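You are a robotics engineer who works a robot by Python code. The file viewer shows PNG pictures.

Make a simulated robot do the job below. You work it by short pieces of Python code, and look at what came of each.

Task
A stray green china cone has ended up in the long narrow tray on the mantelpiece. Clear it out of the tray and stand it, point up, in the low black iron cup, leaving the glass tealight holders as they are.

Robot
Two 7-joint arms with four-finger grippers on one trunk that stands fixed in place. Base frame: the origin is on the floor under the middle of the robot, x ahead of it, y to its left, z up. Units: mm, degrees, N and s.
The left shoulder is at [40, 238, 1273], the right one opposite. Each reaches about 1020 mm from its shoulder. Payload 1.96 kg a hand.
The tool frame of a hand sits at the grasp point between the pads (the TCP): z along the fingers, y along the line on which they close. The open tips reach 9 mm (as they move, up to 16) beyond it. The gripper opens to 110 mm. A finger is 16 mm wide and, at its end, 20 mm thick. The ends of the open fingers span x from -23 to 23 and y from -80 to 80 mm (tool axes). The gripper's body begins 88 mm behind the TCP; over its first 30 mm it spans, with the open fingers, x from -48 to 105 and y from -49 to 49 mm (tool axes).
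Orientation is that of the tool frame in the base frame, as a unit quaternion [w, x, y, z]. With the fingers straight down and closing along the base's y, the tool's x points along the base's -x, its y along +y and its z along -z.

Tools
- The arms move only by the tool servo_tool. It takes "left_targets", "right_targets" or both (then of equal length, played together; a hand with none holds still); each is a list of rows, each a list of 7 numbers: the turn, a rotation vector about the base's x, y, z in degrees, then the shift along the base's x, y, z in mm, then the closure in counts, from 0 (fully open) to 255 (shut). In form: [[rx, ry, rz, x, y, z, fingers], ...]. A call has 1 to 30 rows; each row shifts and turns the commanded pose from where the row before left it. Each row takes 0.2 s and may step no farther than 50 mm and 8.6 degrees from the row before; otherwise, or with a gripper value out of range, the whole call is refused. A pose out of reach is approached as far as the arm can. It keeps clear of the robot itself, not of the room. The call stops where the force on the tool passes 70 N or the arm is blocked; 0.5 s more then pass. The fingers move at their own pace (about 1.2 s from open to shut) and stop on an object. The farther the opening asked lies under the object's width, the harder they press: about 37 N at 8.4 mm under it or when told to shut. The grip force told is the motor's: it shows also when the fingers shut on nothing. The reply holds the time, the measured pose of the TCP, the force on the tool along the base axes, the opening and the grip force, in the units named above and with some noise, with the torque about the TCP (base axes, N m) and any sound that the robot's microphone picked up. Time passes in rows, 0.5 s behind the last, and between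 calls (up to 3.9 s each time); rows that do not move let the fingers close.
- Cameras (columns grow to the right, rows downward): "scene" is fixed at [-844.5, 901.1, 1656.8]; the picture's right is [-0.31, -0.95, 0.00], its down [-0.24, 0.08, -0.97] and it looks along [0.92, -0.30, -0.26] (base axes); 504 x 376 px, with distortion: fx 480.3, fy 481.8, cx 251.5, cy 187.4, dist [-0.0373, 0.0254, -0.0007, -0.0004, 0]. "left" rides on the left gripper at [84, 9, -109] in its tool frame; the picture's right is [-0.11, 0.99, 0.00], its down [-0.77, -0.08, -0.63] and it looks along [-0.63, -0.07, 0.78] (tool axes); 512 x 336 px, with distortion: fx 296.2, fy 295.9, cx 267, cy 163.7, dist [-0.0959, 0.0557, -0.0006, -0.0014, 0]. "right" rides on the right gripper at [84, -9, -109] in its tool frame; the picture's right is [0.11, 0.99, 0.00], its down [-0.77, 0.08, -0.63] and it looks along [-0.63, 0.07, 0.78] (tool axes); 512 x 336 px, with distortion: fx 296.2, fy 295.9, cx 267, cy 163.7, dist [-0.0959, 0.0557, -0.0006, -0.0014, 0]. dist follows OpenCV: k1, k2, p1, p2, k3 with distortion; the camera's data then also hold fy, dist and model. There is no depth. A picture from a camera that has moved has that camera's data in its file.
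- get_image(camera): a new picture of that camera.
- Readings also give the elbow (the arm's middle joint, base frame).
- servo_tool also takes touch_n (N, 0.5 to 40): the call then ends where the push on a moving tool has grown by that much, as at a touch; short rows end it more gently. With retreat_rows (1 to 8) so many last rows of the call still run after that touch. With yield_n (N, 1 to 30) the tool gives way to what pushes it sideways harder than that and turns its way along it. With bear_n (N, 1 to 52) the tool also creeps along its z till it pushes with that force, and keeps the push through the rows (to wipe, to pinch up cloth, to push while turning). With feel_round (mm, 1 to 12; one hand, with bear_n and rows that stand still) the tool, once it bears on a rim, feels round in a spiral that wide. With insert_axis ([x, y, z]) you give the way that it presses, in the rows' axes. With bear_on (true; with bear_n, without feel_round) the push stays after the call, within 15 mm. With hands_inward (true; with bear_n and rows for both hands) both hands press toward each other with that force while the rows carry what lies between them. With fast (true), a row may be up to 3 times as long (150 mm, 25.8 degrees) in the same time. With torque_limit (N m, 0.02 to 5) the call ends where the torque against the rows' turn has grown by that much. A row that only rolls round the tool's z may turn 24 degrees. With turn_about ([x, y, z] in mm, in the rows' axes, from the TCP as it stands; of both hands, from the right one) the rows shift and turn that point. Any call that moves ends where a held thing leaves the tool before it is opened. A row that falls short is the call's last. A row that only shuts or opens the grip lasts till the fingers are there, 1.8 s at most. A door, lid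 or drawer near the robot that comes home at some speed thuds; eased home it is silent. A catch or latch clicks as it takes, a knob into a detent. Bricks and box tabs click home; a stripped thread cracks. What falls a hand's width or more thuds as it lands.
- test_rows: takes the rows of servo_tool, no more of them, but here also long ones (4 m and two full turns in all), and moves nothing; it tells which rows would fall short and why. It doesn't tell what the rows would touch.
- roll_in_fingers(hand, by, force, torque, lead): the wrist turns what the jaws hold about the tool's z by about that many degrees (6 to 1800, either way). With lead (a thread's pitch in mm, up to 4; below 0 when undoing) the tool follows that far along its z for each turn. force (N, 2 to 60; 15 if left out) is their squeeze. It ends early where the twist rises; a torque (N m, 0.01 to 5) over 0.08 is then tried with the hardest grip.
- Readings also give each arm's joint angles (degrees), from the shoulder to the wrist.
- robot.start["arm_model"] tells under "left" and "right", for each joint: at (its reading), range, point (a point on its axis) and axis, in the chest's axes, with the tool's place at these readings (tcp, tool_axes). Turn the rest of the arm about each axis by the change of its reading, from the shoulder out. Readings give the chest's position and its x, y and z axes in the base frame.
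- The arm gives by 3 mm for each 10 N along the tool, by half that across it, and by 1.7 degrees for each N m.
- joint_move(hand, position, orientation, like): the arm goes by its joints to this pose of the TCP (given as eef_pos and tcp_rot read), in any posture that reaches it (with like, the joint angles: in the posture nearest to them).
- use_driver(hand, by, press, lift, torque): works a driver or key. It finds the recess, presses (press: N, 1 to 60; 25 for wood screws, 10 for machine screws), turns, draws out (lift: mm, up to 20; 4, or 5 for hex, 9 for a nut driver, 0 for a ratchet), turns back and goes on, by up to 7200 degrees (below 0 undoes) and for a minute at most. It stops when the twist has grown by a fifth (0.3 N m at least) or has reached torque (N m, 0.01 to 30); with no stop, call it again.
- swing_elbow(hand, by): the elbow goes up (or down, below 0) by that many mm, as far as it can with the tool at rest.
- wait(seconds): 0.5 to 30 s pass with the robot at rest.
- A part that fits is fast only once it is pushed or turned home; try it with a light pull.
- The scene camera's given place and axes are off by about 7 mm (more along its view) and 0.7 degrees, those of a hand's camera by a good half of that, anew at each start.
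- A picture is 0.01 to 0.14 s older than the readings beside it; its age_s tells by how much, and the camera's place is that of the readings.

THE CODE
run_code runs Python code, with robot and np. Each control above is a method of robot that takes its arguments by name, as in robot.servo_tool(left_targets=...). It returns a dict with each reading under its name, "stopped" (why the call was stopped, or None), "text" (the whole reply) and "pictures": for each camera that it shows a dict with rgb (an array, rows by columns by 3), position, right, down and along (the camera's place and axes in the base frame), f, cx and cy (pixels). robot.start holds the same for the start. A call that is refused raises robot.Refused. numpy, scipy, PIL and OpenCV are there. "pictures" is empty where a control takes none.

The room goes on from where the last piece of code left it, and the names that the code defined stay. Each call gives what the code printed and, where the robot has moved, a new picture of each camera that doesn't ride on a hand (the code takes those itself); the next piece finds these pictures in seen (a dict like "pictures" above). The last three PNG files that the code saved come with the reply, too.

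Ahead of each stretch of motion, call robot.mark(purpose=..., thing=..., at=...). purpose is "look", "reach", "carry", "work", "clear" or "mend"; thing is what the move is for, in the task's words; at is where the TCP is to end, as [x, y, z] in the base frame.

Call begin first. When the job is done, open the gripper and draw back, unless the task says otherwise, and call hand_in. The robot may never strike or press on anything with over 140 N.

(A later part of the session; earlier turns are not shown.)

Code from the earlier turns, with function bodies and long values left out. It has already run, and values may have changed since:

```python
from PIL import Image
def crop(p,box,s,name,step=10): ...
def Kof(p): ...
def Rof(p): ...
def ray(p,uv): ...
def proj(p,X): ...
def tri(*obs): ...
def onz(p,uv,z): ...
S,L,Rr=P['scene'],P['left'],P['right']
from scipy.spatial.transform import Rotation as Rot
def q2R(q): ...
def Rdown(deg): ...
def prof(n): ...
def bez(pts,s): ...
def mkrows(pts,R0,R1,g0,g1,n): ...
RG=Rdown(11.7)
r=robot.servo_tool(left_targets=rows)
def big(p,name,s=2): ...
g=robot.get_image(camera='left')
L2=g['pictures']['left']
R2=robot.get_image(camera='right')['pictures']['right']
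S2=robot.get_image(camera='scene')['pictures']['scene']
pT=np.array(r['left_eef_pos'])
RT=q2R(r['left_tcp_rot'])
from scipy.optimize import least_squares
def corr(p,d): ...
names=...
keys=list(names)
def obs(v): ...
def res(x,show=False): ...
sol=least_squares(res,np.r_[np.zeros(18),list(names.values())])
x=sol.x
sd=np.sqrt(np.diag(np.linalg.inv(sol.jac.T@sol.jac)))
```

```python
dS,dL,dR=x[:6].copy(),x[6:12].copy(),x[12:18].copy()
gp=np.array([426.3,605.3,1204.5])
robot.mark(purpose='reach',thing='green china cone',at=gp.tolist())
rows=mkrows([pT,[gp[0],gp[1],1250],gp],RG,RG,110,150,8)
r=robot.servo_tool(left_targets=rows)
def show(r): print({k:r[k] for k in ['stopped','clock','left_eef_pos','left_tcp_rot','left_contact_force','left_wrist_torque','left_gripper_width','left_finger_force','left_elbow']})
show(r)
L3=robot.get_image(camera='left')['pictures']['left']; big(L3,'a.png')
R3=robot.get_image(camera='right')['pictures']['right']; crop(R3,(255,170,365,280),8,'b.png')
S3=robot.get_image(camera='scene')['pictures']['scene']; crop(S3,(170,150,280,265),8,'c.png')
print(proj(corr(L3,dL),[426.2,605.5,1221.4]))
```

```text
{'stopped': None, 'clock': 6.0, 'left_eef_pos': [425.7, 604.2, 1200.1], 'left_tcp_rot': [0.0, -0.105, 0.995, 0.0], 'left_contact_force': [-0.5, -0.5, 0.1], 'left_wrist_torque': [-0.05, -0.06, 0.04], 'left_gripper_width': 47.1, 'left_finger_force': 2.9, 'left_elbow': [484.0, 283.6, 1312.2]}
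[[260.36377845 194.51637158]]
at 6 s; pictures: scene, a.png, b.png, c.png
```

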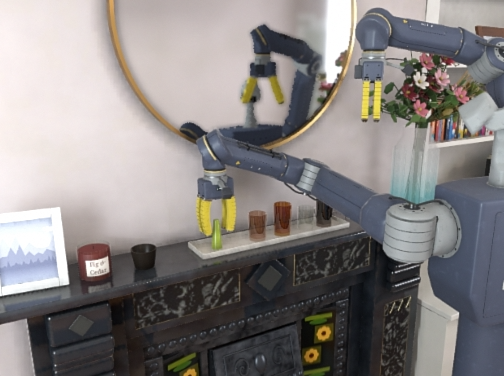

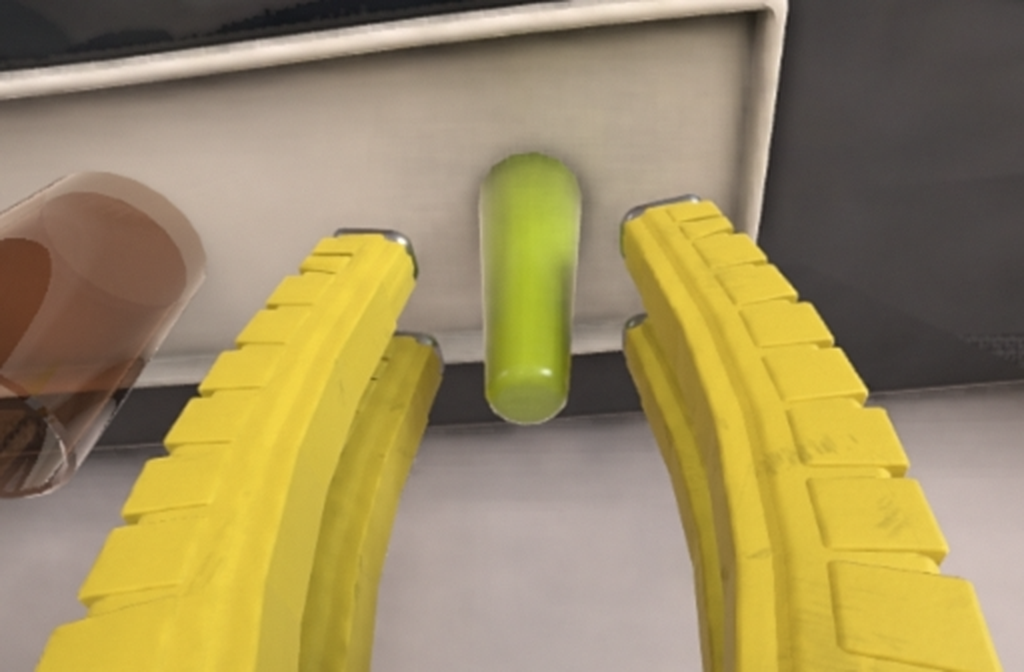

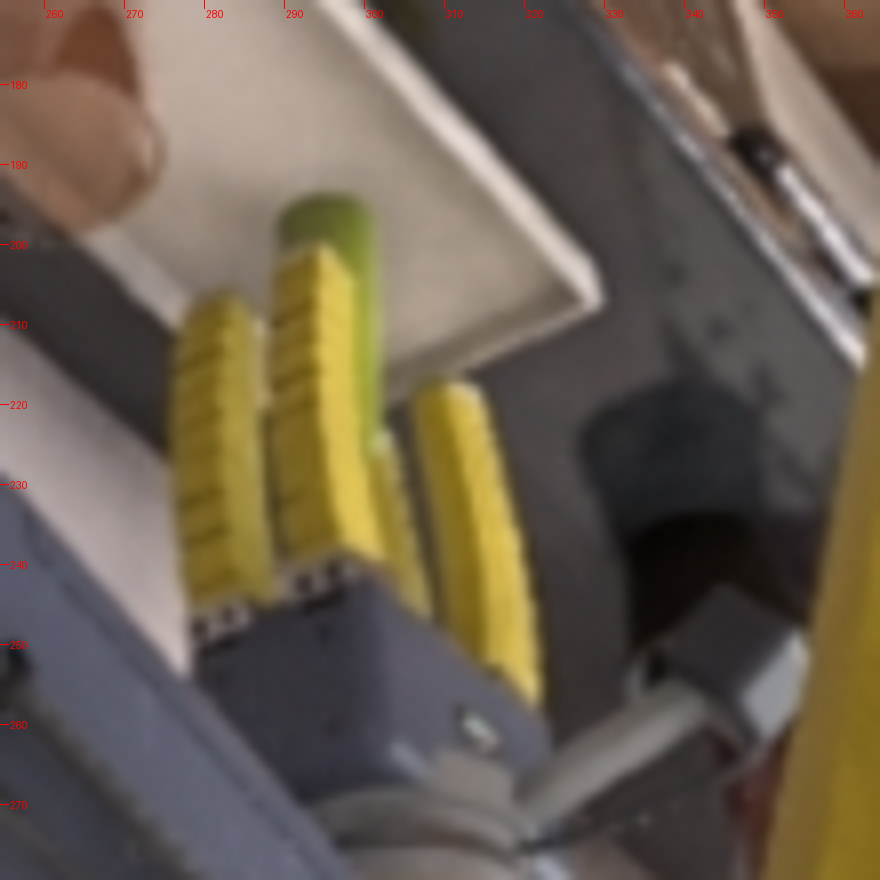

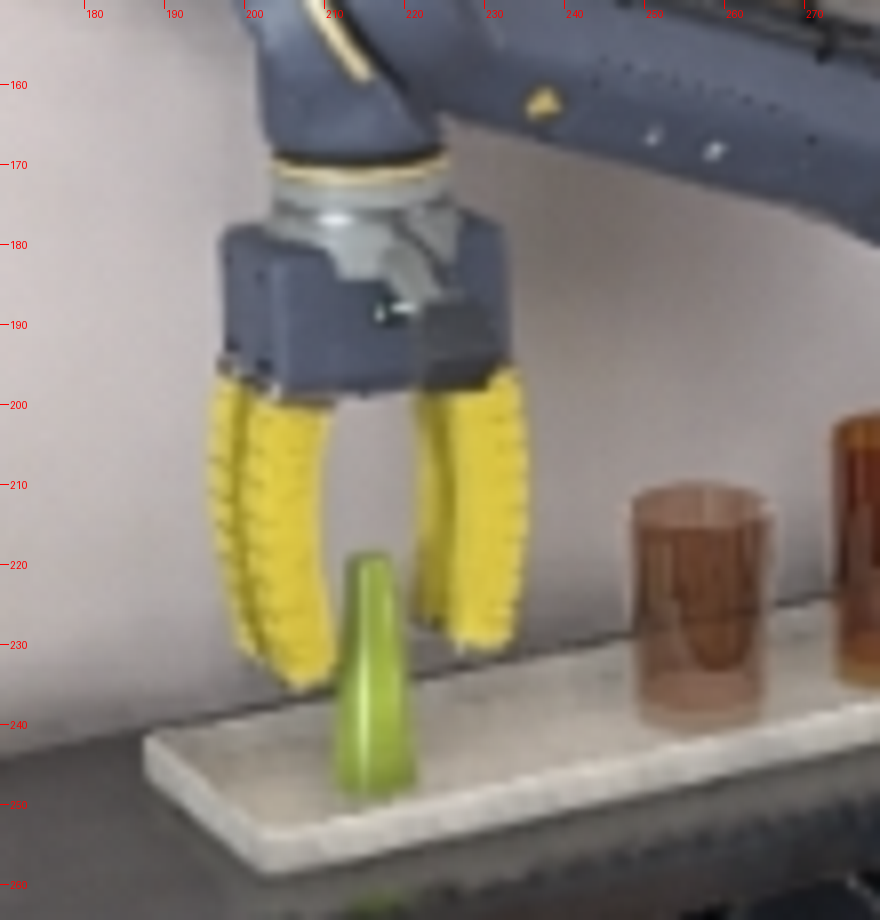

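```python
crop(L3,(190,60,340,230),6,'a.png')
p3=np.array(r['left_eef_pos']);RT3=q2R(r['left_tcp_rot'])
c=corr(L3,dL)
print(L3['position'],p3+RT3.apply([84,9,-109]))
for uv,z in [((263.5,198),1221.4),((264.5,100),1135.5)]:
    X=onz(c,uv,z); print(X,RT3.inv().apply(X-p3).round(1))
print(tri((c,(263.5,198)),(corr(L2,dL),(269.4,104))),tri((c,(264.5,100)),(corr(L2,dL),(269.5,55.5))))
```

```text
[ 342.9  596.3 1310.6] [ 341.67167974  595.46836821 1309.1       ]
[ 428.1  606.9 1221.4] [ -2.9   2.1 -21.3]
[ 427.1  606.7 1135.5] [-1.9  2.2 64.6]
(array([ 424.8,  605.9, 1224.7]), [array([-2. , -0.1]), array([1.3, 0.1])]) (array([ 421.7,  605.6, 1146.5]), [array([-1. , -0.1]), array([0.7, 0.1])])
at 6 s; pictures: a.png
```

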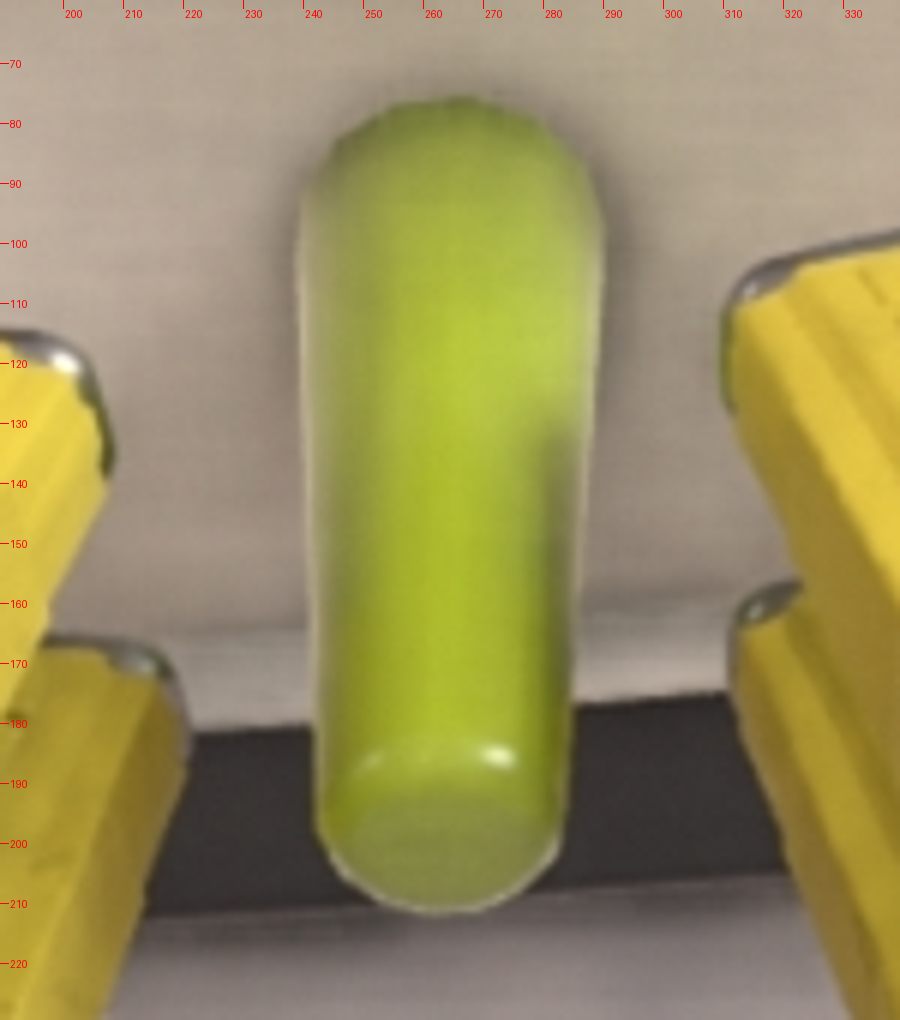

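```python
robot.mark(purpose='reach',thing='green china cone',at=[426,605,1204.5])
r=robot.servo_tool(left_targets=[[0,0,0,0.8,0.4,3,175],[0,0,0,0,0,0,232],[0,0,0,0,0,0,232]])
show(r)
L4=robot.get_image(camera='left')['pictures']['left']; big(L4,'a.png')
S4=robot.get_image(camera='scene')['pictures']['scene']; crop(S4,(170,150,280,265),8,'c.png')
```

```text
{'stopped': None, 'clock': 7.3, 'left_eef_pos': [425.7, 604.2, 1204.8], 'left_tcp_rot': [0.0, -0.105, 0.995, 0.0], 'left_contact_force': [1.0, 0.6, 1.5], 'left_wrist_torque': [-0.01, 0.03, 0.01], 'left_gripper_width': 11.4, 'left_finger_force': 4.9, 'left_elbow': [481.7, 286.4, 1314.3]}
at 7 s; pictures: scene, a.png, c.png
```

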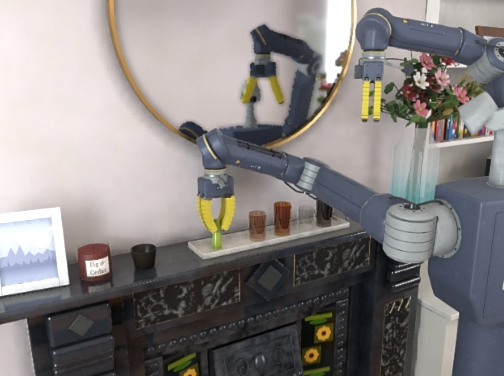

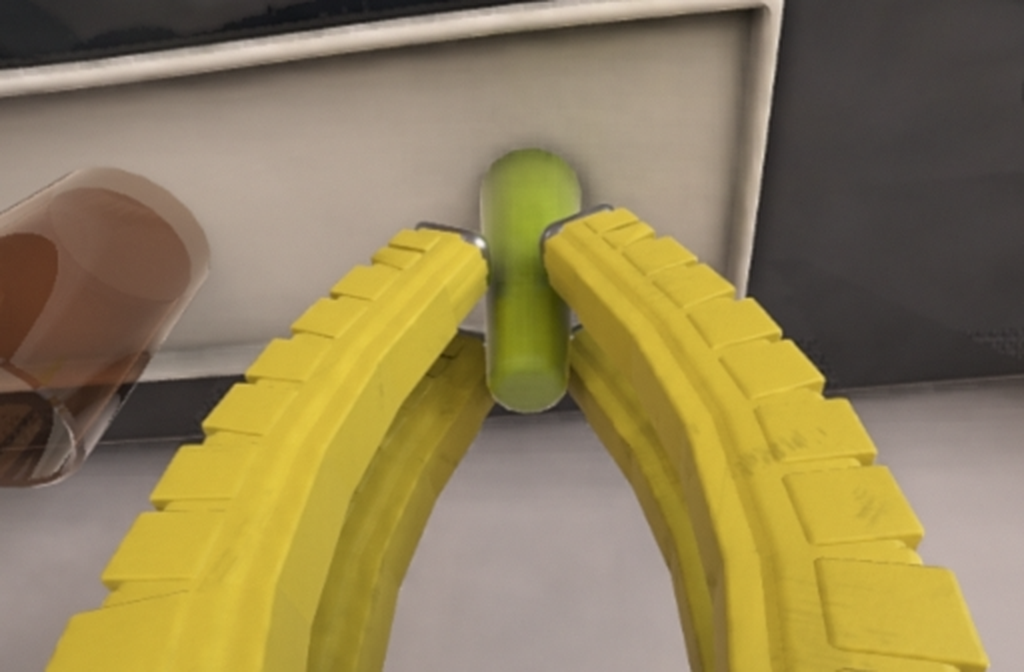

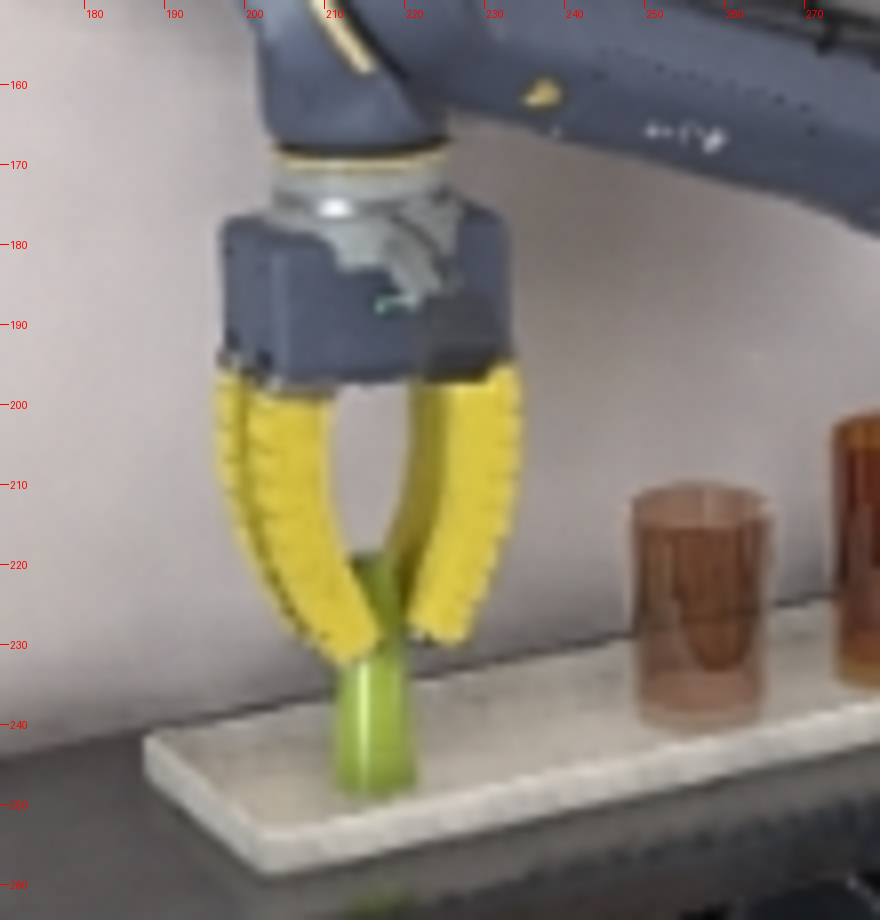

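```python
r=robot.servo_tool(left_targets=[[0,0,0,0,0,0,249],[0,0,0,0,0,0,249]])
show(r)
L4=robot.get_image(camera='left')['pictures']['left']; big(L4,'a.png')
S4=robot.get_image(camera='scene')['pictures']['scene']; crop(S4,(170,150,280,265),8,'c.png')
```

```text
{'stopped': None, 'clock': 8.3, 'left_eef_pos': [425.7, 604.2, 1204.8], 'left_tcp_rot': [0.0, -0.105, 0.995, 0.0], 'left_contact_force': [-0.2, 0.2, -0.8], 'left_wrist_torque': [0.02, 0.0, -0.02], 'left_gripper_width': 4.3, 'left_finger_force': 5.4, 'left_elbow': [481.7, 286.4, 1314.3]}
at 8 s; pictures: scene, a.png, c.png
```

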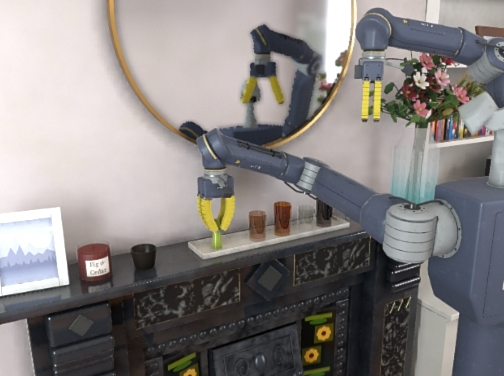

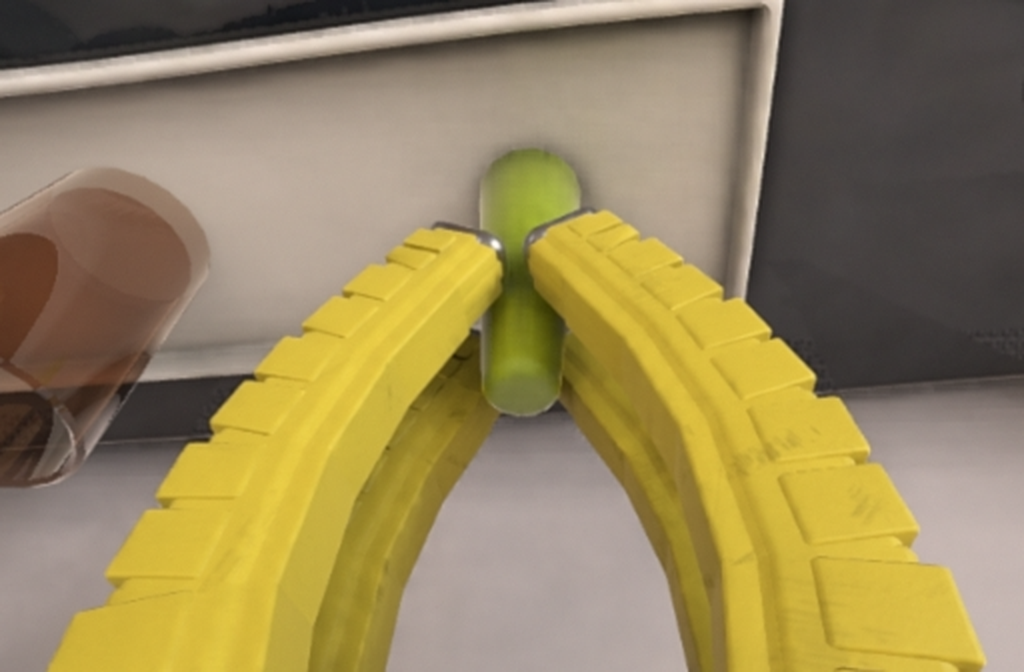

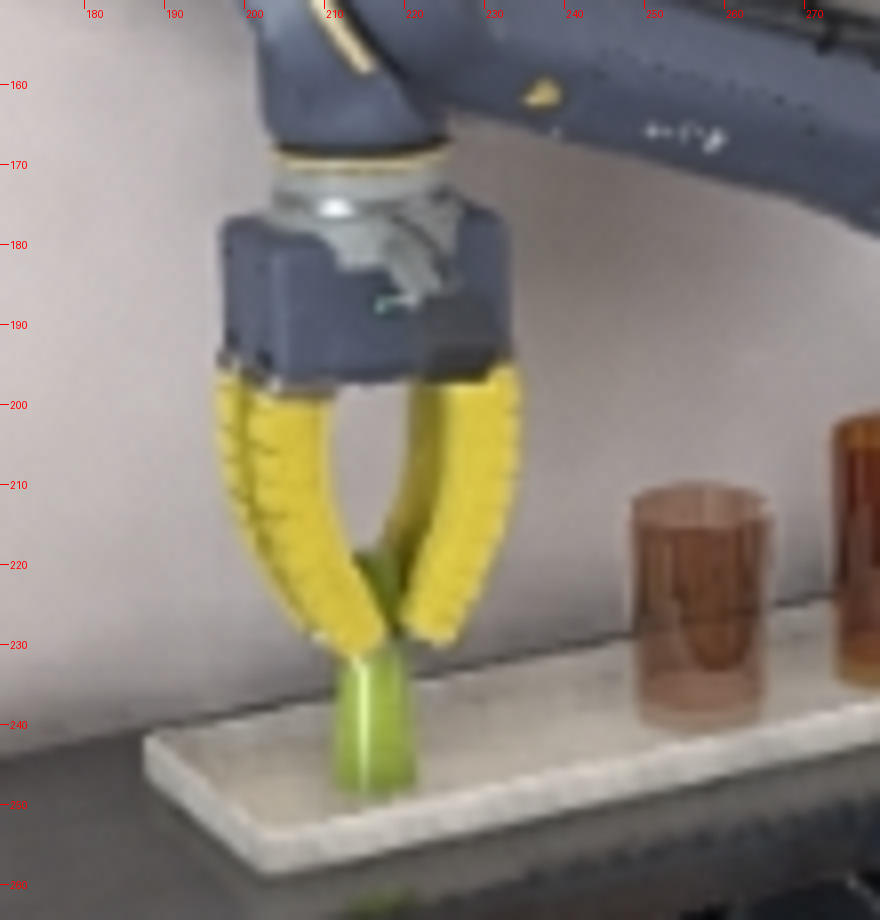

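```python
r=robot.servo_tool(left_targets=[[0,0,0,0,0,0,255],[0,0,0,0,0,0,255]])
print(r['text'])
L5=robot.get_image(camera='left')['pictures']['left']; big(L5,'a.png')
S5=robot.get_image(camera='scene')['pictures']['scene']; crop(S5,(170,150,280,265),8,'c.png')
```

```text
clock: 9.3
left_eef_pos: [425.6, 604.2, 1205.0]
left_tcp_rot: [0.0, -0.105, 0.995, 0.0]
left_contact_force: [-0.4, 0.2, -0.1]
left_mean force: [-0.05, 0.24, 0.3]
left_wrist_torque: [-0.03, 0.03, 0.02]
left_gripper_width: 0.1
left_finger_force: 32.2
left_joint angles: [93.8, 2.0, 69.3, 101.2, 27.2, 140.8, 32.0]
left_elbow: [481.7, 286.4, 1314.3]
right_eef_pos: [312.8, 191.1, 1511.8]
right_tcp_rot: [0.001, -0.491, 0.871, 0.0]
right_contact_force: [0.9, 0.5, 0.3]
right_mean force: [0.15, 0.0, -0.03]
right_wrist_torque: [0.03, -0.03, -0.02]
right_gripper_width: 110.0
right_finger_force: 0.1
right_joint angles: [153.0, -9.0, -95.1, 68.3, -69.0, 122.9, 158.4]
right_elbow: [238.3, -133.7, 1654.5]
left joints allow a turn about the tool's z of: [180.0, -160.0]
chest position: [-0.2, 0.7, 1272.0]
chest axes: [[1.0, 0.0, 0.0], [0.0, 1.0, 0.0], [0.0, 0.0, 1.0]]
at 9 s; pictures: scene, a.png, c.png
```

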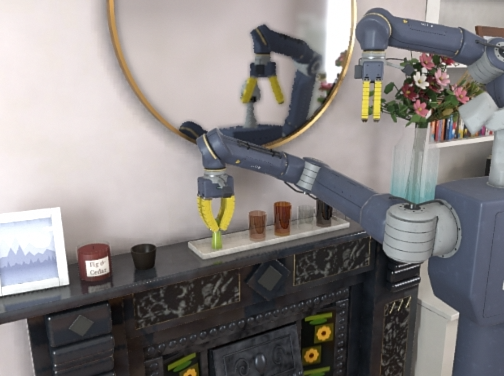

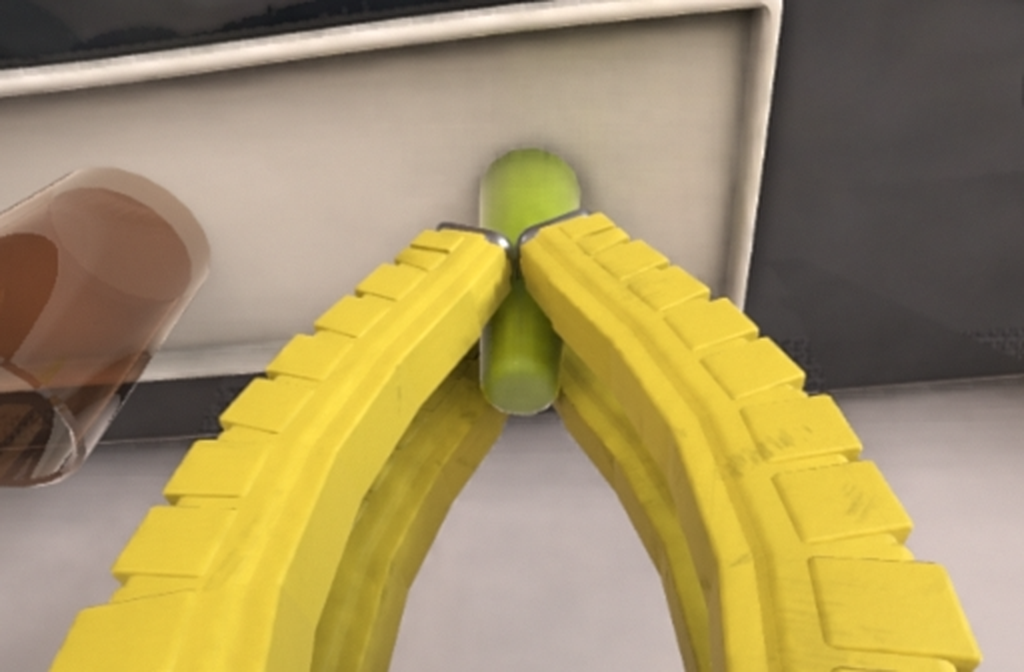

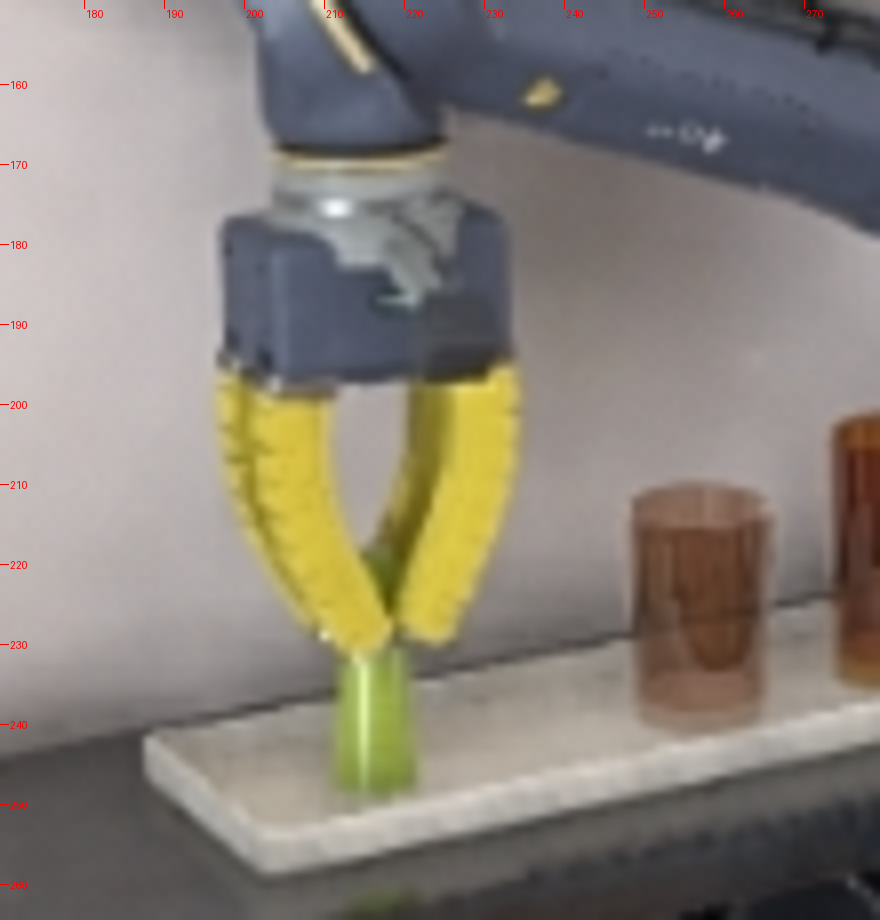

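```python
robot.mark(purpose='carry',thing='green china cone',at=[425.6,604.2,1215])
r=robot.servo_tool(left_targets=[[0,0,0,0,0,d,255] for d in (2,3,3,2)])
show(r)
L6=robot.get_image(camera='left')['pictures']['left']
S6=robot.get_image(camera='scene')['pictures']['scene']; crop(S6,(170,150,280,265),8,'c.png')
def side(ps,box,s,name):
    ims=[]
    for p in ps: crop(p,box,s,'/tmp/t.bmp'); ims.append(np.array(Image.open('/tmp/t.bmp')))
    Image.fromarray(np.hstack(ims)).save(name)
side([L5,L6],(215,60,305,220),6,'a.png')
```

```text
{'stopped': None, 'clock': 10.6, 'left_eef_pos': [426.6, 604.4, 1215.8], 'left_tcp_rot': [0.0, -0.105, 0.995, 0.0], 'left_contact_force': [0.4, -0.1, -0.2], 'left_wrist_torque': [0.02, 0.01, 0.0], 'left_gripper_width': 49.3, 'left_finger_force': 3.4, 'left_elbow': [478.7, 284.5, 1324.0]}
at 11 s; pictures: scene, c.png, a.png
```

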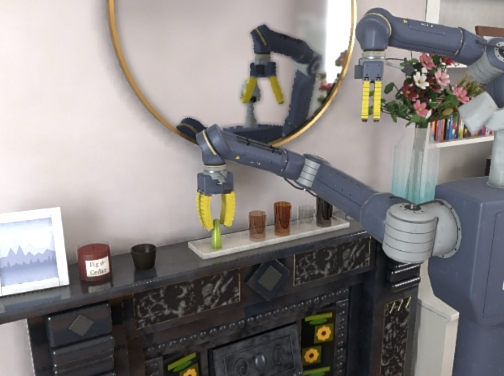

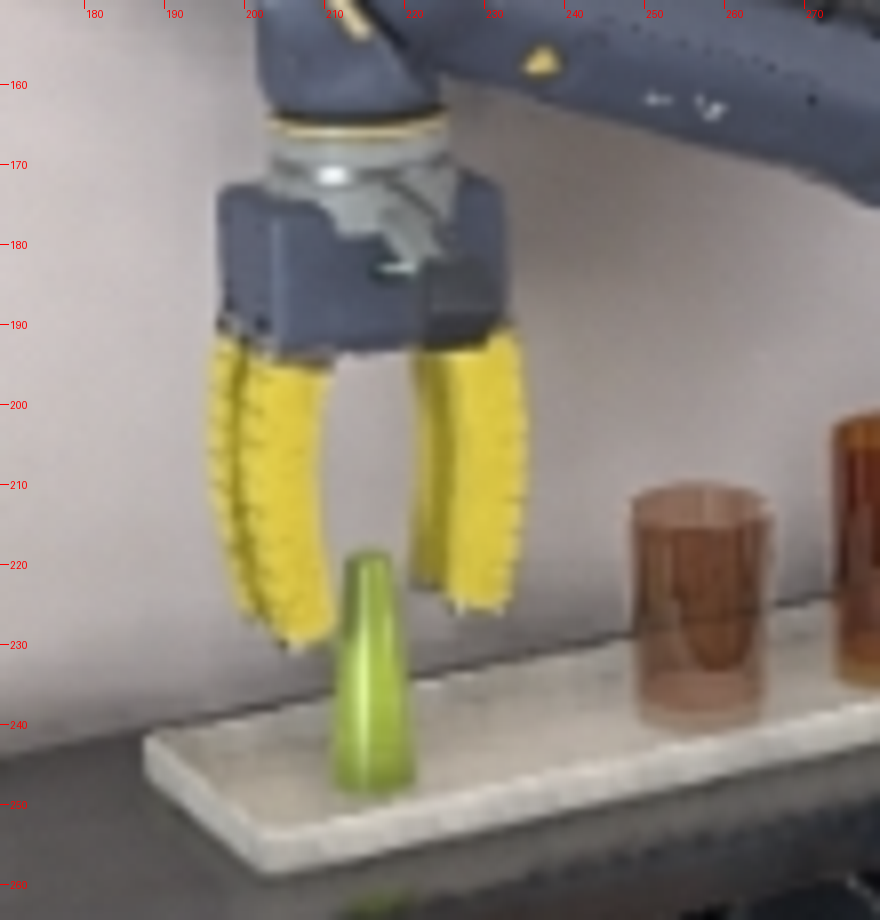

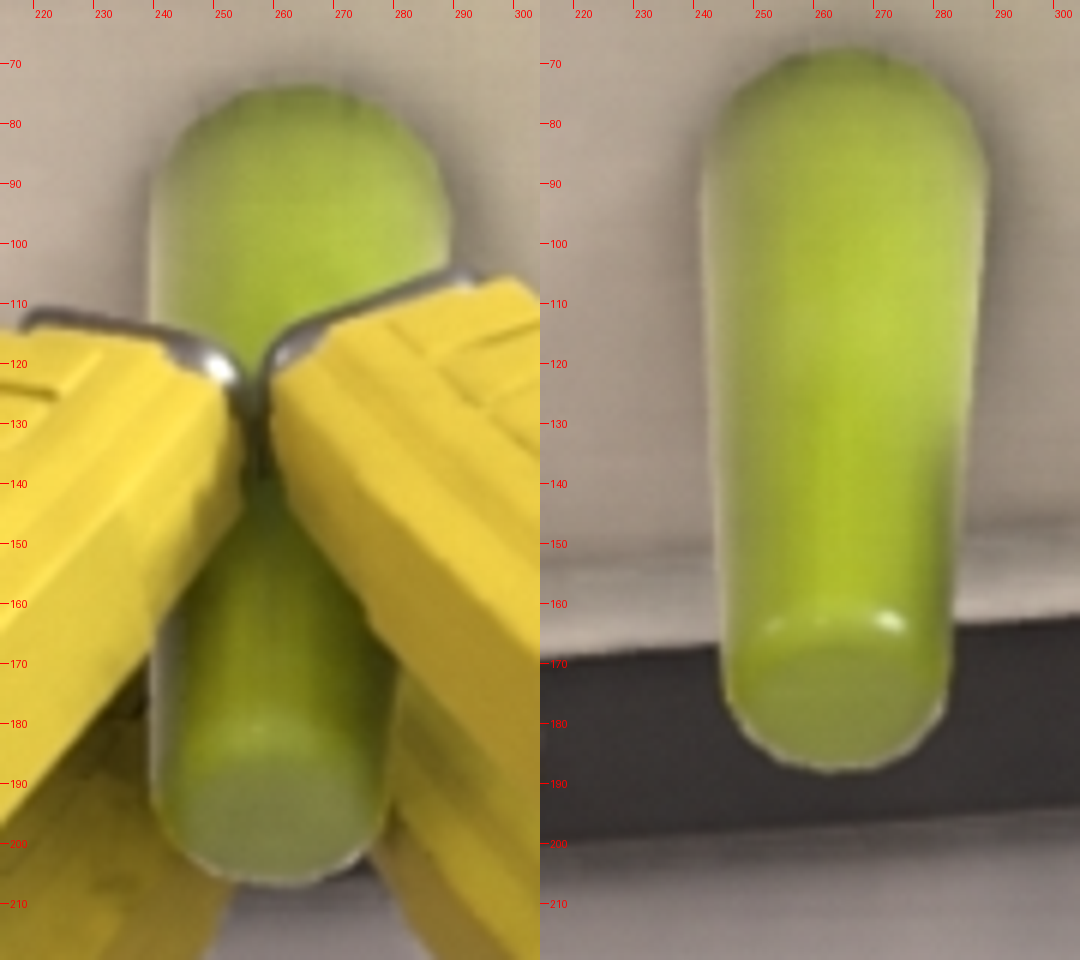

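```python
print(r['text'])
print([k for k in r])
big(L6,'a.png')
```

```text
clock: 10.6
left_eef_pos: [426.6, 604.4, 1215.8]
left_tcp_rot: [0.0, -0.105, 0.995, 0.0]
left_contact_force: [0.4, -0.1, -0.2]
left_wrist_torque: [0.02, 0.01, 0.0]
left_gripper_width: 49.3
left_finger_force: 3.4
left_joint angles: [95.2, 2.1, 69.0, 100.5, 26.0, 140.9, 32.2]
left_elbow: [478.7, 284.5, 1324.0]
right_eef_pos: [312.9, 191.2, 1511.8]
right_tcp_rot: [0.001, -0.491, 0.871, 0.0]
right_contact_force: [-0.9, -0.6, 0.2]
right_wrist_torque: [0.01, 0.02, 0.02]
right_gripper_width: 110.0
right_finger_force: 0.0
right_joint angles: [153.0, -9.0, -95.1, 68.3, -69.0, 122.9, 158.4]
right_elbow: [238.3, -133.7, 1654.5]
left joints allow a turn about the tool's z of: [170.0, -160.0]
chest position: [-0.2, 0.7, 1272.0]
chest axes: [[1.0, 0.0, 0.0], [0.0, 1.0, 0.0], [0.0, 0.0, 1.0]]
['stopped', 'text', 'clock', 'left_eef_pos', 'left_tcp_rot', 'left_contact_force', 'left_wrist_torque', 'left_gripper_width', 'left_finger_force', 'left_joint angles', 'left_elbow', 'right_eef_pos', 'right_tcp_rot', 'right_contact_force', 'right_wrist_torque', 'right_gripper_width', 'right_finger_force', 'right_joint angles', 'right_elbow', "left joints allow a turn about the tool's z of", 'chest position', 'chest axes', 'pictures']
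at 11 s; pictures: a.png
```

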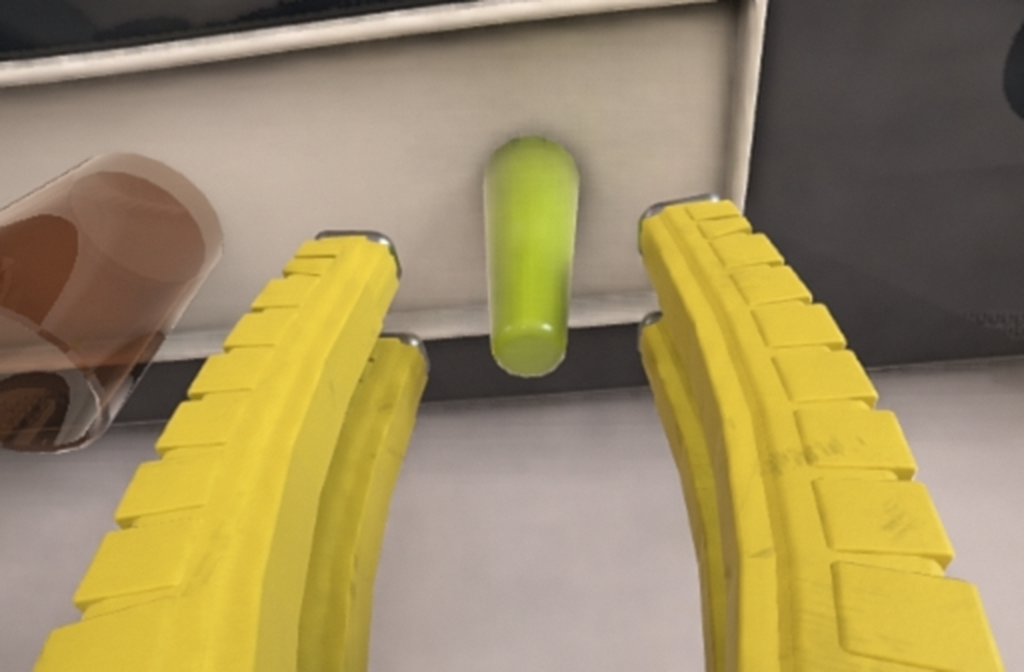

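```python
g=robot.get_image(camera='left'); print({k:v for k,v in g.items() if k!='pictures'})
L7=g['pictures']['left']; big(L7,'a.png'); print(L6['age_s'],L7['age_s'])
S7=robot.get_image(camera='scene')['pictures']['scene']; crop(S7,(170,150,280,265),8,'c.png')
```

```text
{'stopped': None, 'text': 'taken', 'taken': ''}
0.019 0.035
at 11 s; pictures: a.png, c.png
```

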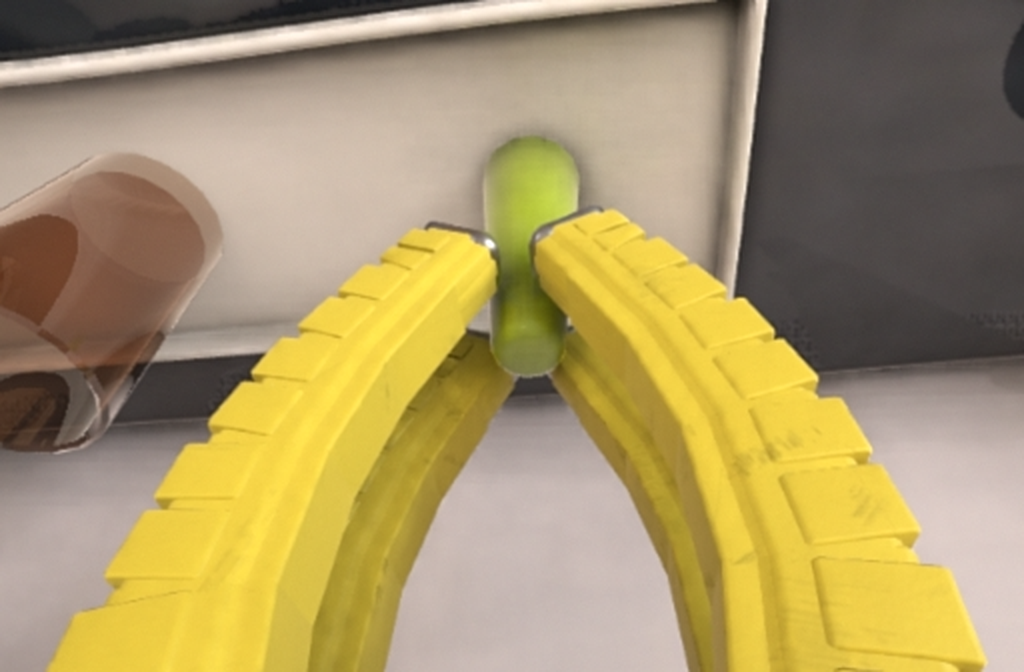

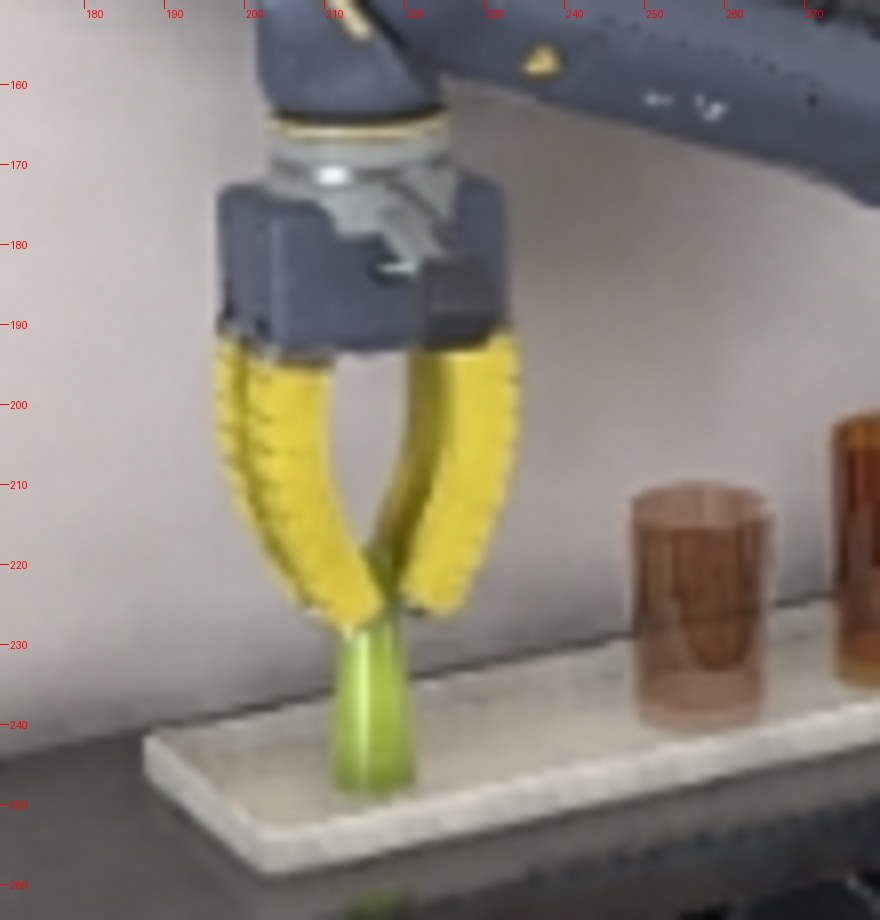

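```python
n=np.array([np.cos(np.radians(11.9)),np.sin(np.radians(11.9)),0]); t=np.array([-n[1],n[0],0])
cur=np.array(r['left_eef_pos']); gp=np.array([410.6,602.7,1204.])
robot.mark(purpose='mend',thing='green china cone',at=gp.tolist())
rows=[[0,0,0,0,0,0,160]]+mkrows([cur,gp],RG,RG,160,160,4)
r=robot.servo_tool(left_targets=rows); show(r)
L8=robot.get_image(camera='left')['pictures']['left']; big(L8,'a.png')
side([L3,L8],(200,60,330,250),4,'b.png')
S8=robot.get_image(camera='scene')['pictures']['scene']; crop(S8,(170,150,280,265),8,'c.png')
print(L8['position'],L5['position'],L6['position'],L3['position'])
```

```text
{'stopped': None, 'clock': 13.0, 'left_eef_pos': [410.8, 604.0, 1204.7], 'left_tcp_rot': [0.0, -0.105, 0.995, 0.0], 'left_contact_force': [-0.6, -0.1, 0.2], 'left_wrist_torque': [-0.01, 0.04, 0.0], 'left_gripper_width': 41.6, 'left_finger_force': 3.7, 'left_elbow': [480.3, 285.6, 1316.4]}
[ 327.8  595.5 1314.7] [ 342.9  595.9 1313.4] [ 341.6  595.  1325.4] [ 342.9  596.3 1310.6]
at 13 s; pictures: scene, a.png, b.png, c.png
```

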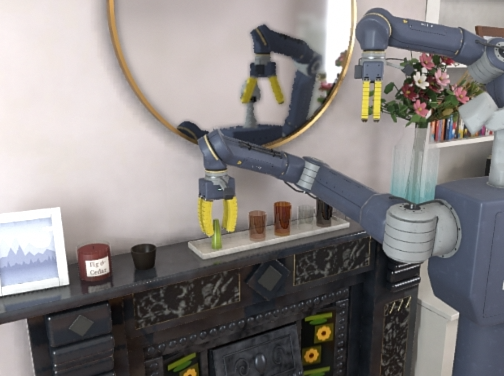

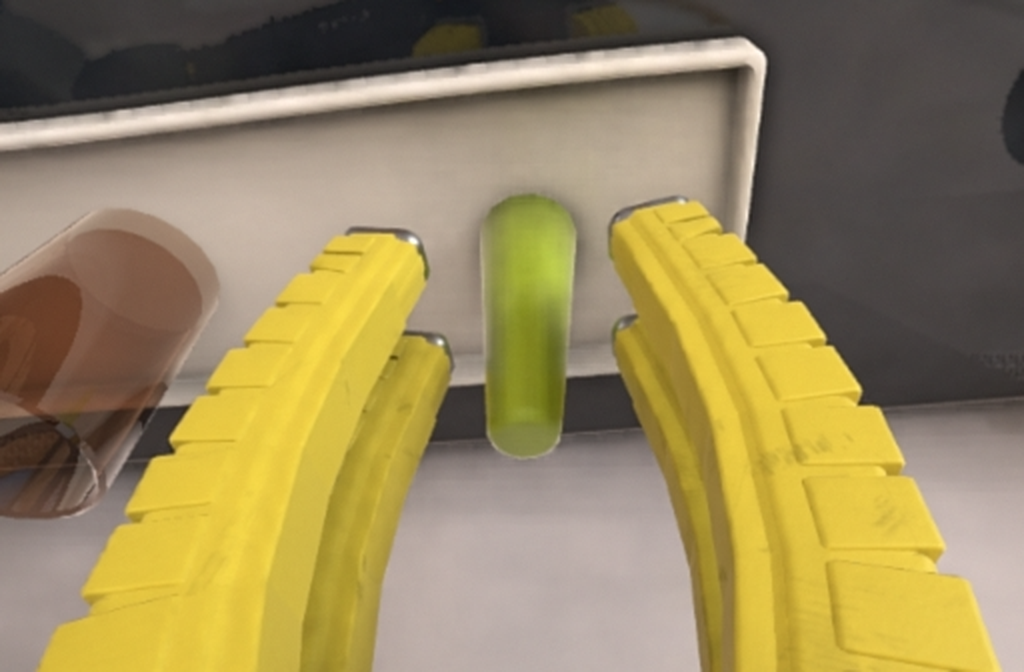

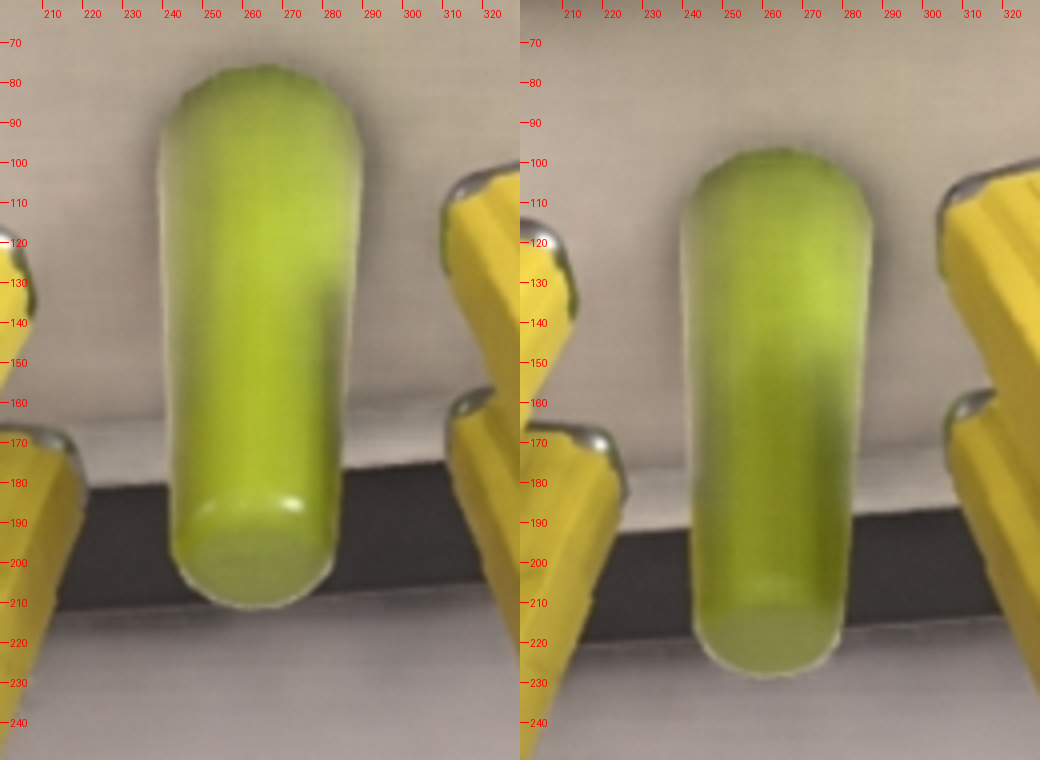

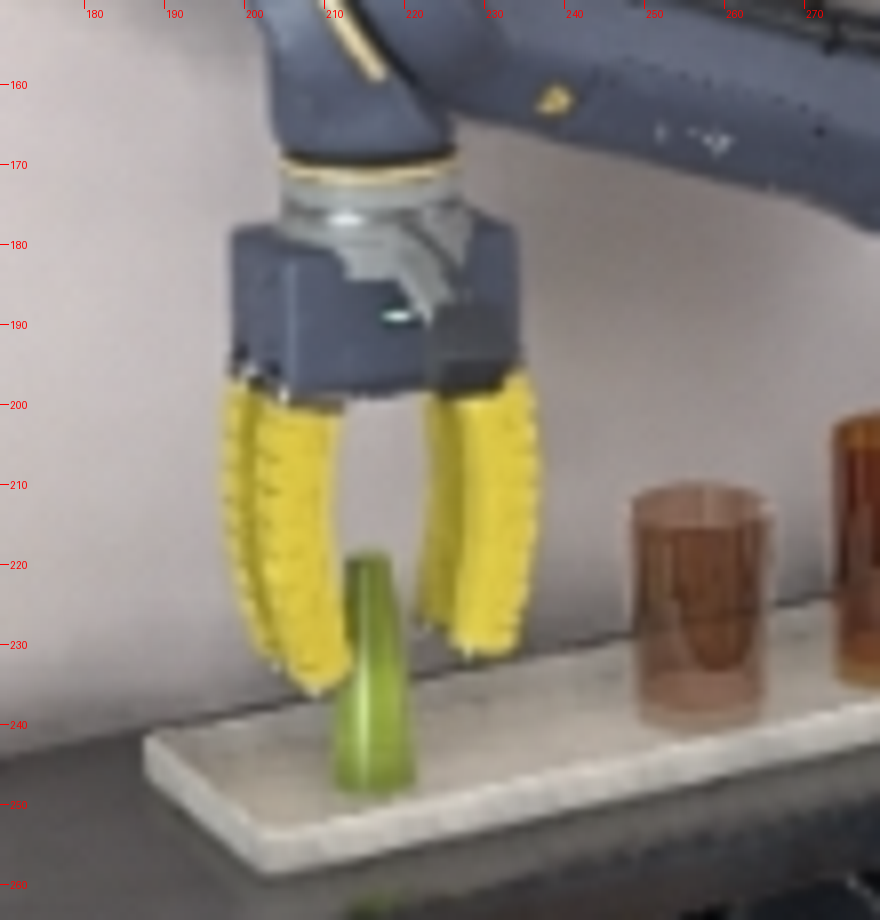

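```python
CT=dict(L8); CT['position']=np.array([84,9,-109.]); 
for k in ['right','down','along']: CT[k]=q2R(r['left_tcp_rot']).inv().apply(L8[k])
CT=corr(CT,dL)
for nm,a,b in [('L5',(259.3,196.5),(264.3,97.8)),('L8',(261.5,219.5),(263.7,118))]:
    T=onz(CT,a,-18);B=onz(CT,b,68); print(nm,T,B,(T*.78+B*.22).round(1))
```

```text
L5 [ -2.7  -0.3 -18. ] [-0.5  1.4 68. ] [-2.2  0.1  0.9]
L8 [-17.3  -1.1 -18. ] [-15.2  -0.7  68. ] [-16.8  -1.    0.9]
at 13 s; pictures: none, as the robot has not moved
```

```python
robot.mark(purpose='mend',thing='green china cone',at=[411,603,1204])
r=robot.servo_tool(left_targets=[[0,0,0,0.2,-1,-0.5,180],[0,0,0,0,0,0,225],[0,0,0,0,0,0,225]]); show(r)
L9=robot.get_image(camera='left')['pictures']['left']; big(L9,'a.png')
S9=robot.get_image(camera='scene')['pictures']['scene']; crop(S9,(170,150,280,265),8,'c.png')
```

```text
{'stopped': None, 'clock': 14.4, 'left_eef_pos': [411.2, 603.4, 1204.2], 'left_tcp_rot': [0.001, -0.105, 0.995, 0.0], 'left_contact_force': [0.1, -0.1, 2.9], 'left_wrist_torque': [0.04, -0.03, 0.0], 'left_gripper_width': 19.6, 'left_finger_force': 21.7, 'left_elbow': [479.8, 286.5, 1319.2]}
at 14 s; pictures: scene, a.png, c.png
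```

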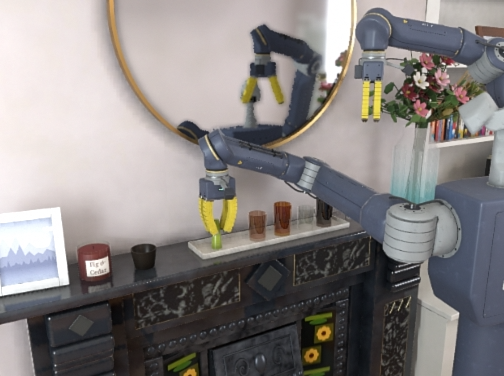

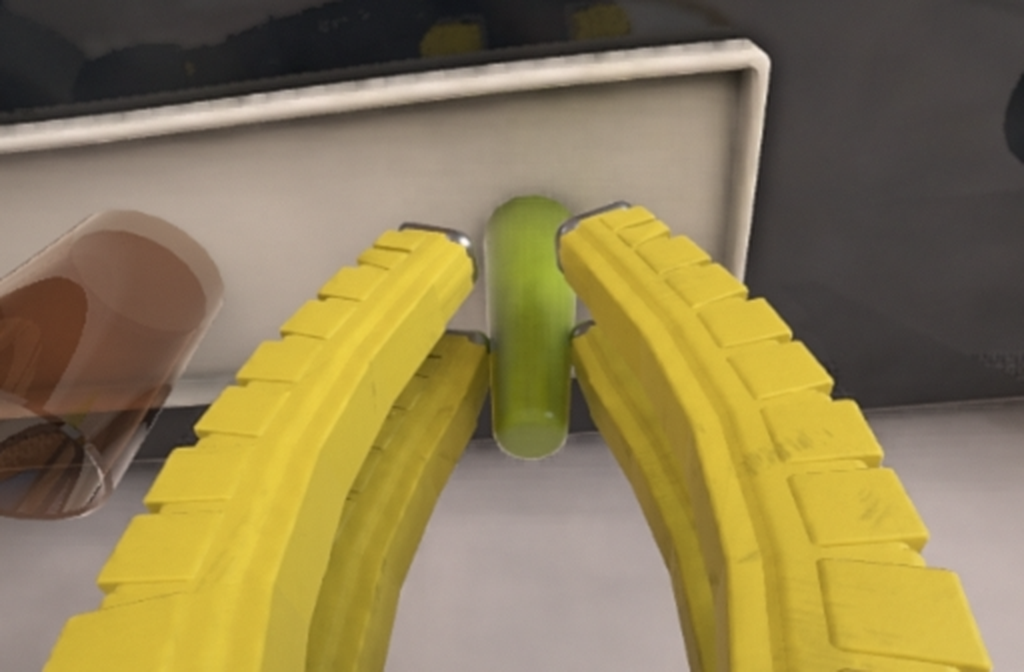

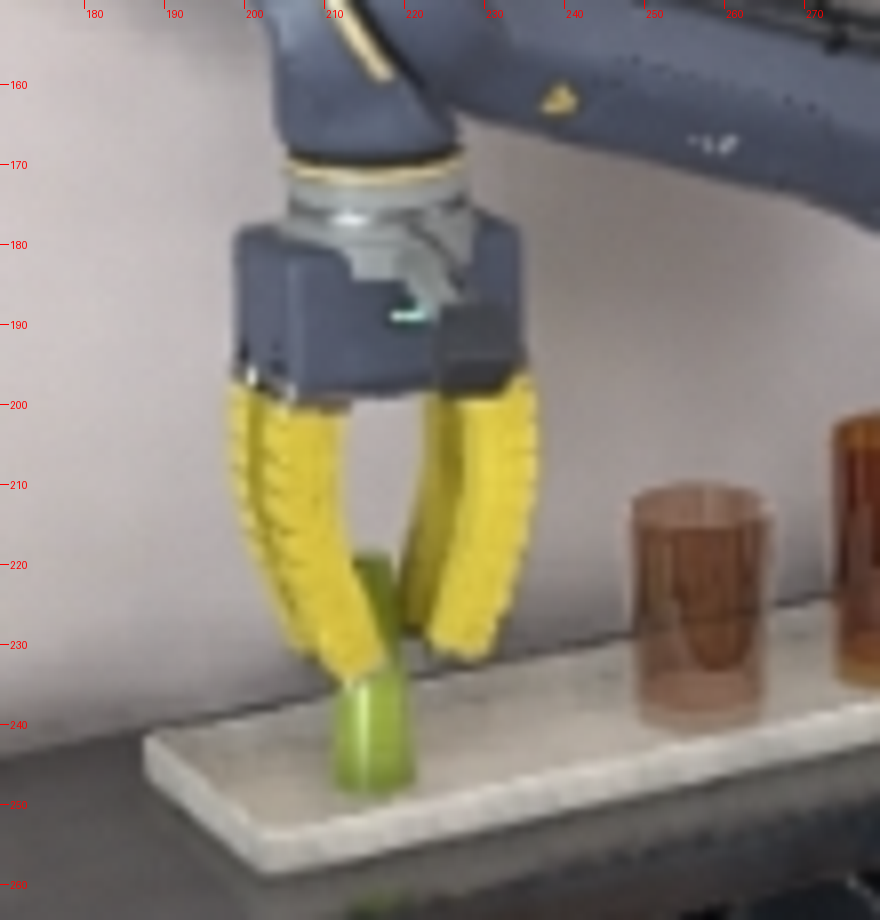

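```python
robot.mark(purpose='carry',thing='green china cone',at=[411,603,1219])
r=robot.servo_tool(left_targets=[[0,0,0,0,0,d,225] for d in (2,4,5,4)]); show(r)
L10=robot.get_image(camera='left')['pictures']['left']; side([L9,L10],(215,80,315,240),5,'a.png')
S10=robot.get_image(camera='scene')['pictures']['scene']; crop(S10,(170,150,280,265),8,'c.png')
```

```text
{'stopped': None, 'clock': 15.7, 'left_eef_pos': [411.8, 602.0, 1219.9], 'left_tcp_rot': [0.0, -0.105, 0.995, 0.0], 'left_contact_force': [-0.4, -0.5, 0.2], 'left_wrist_torque': [-0.02, 0.0, 0.01], 'left_gripper_width': 19.3, 'left_finger_force': 20.3, 'left_elbow': [481.0, 285.2, 1330.9]}
at 16 s; pictures: scene, a.png, c.png
```

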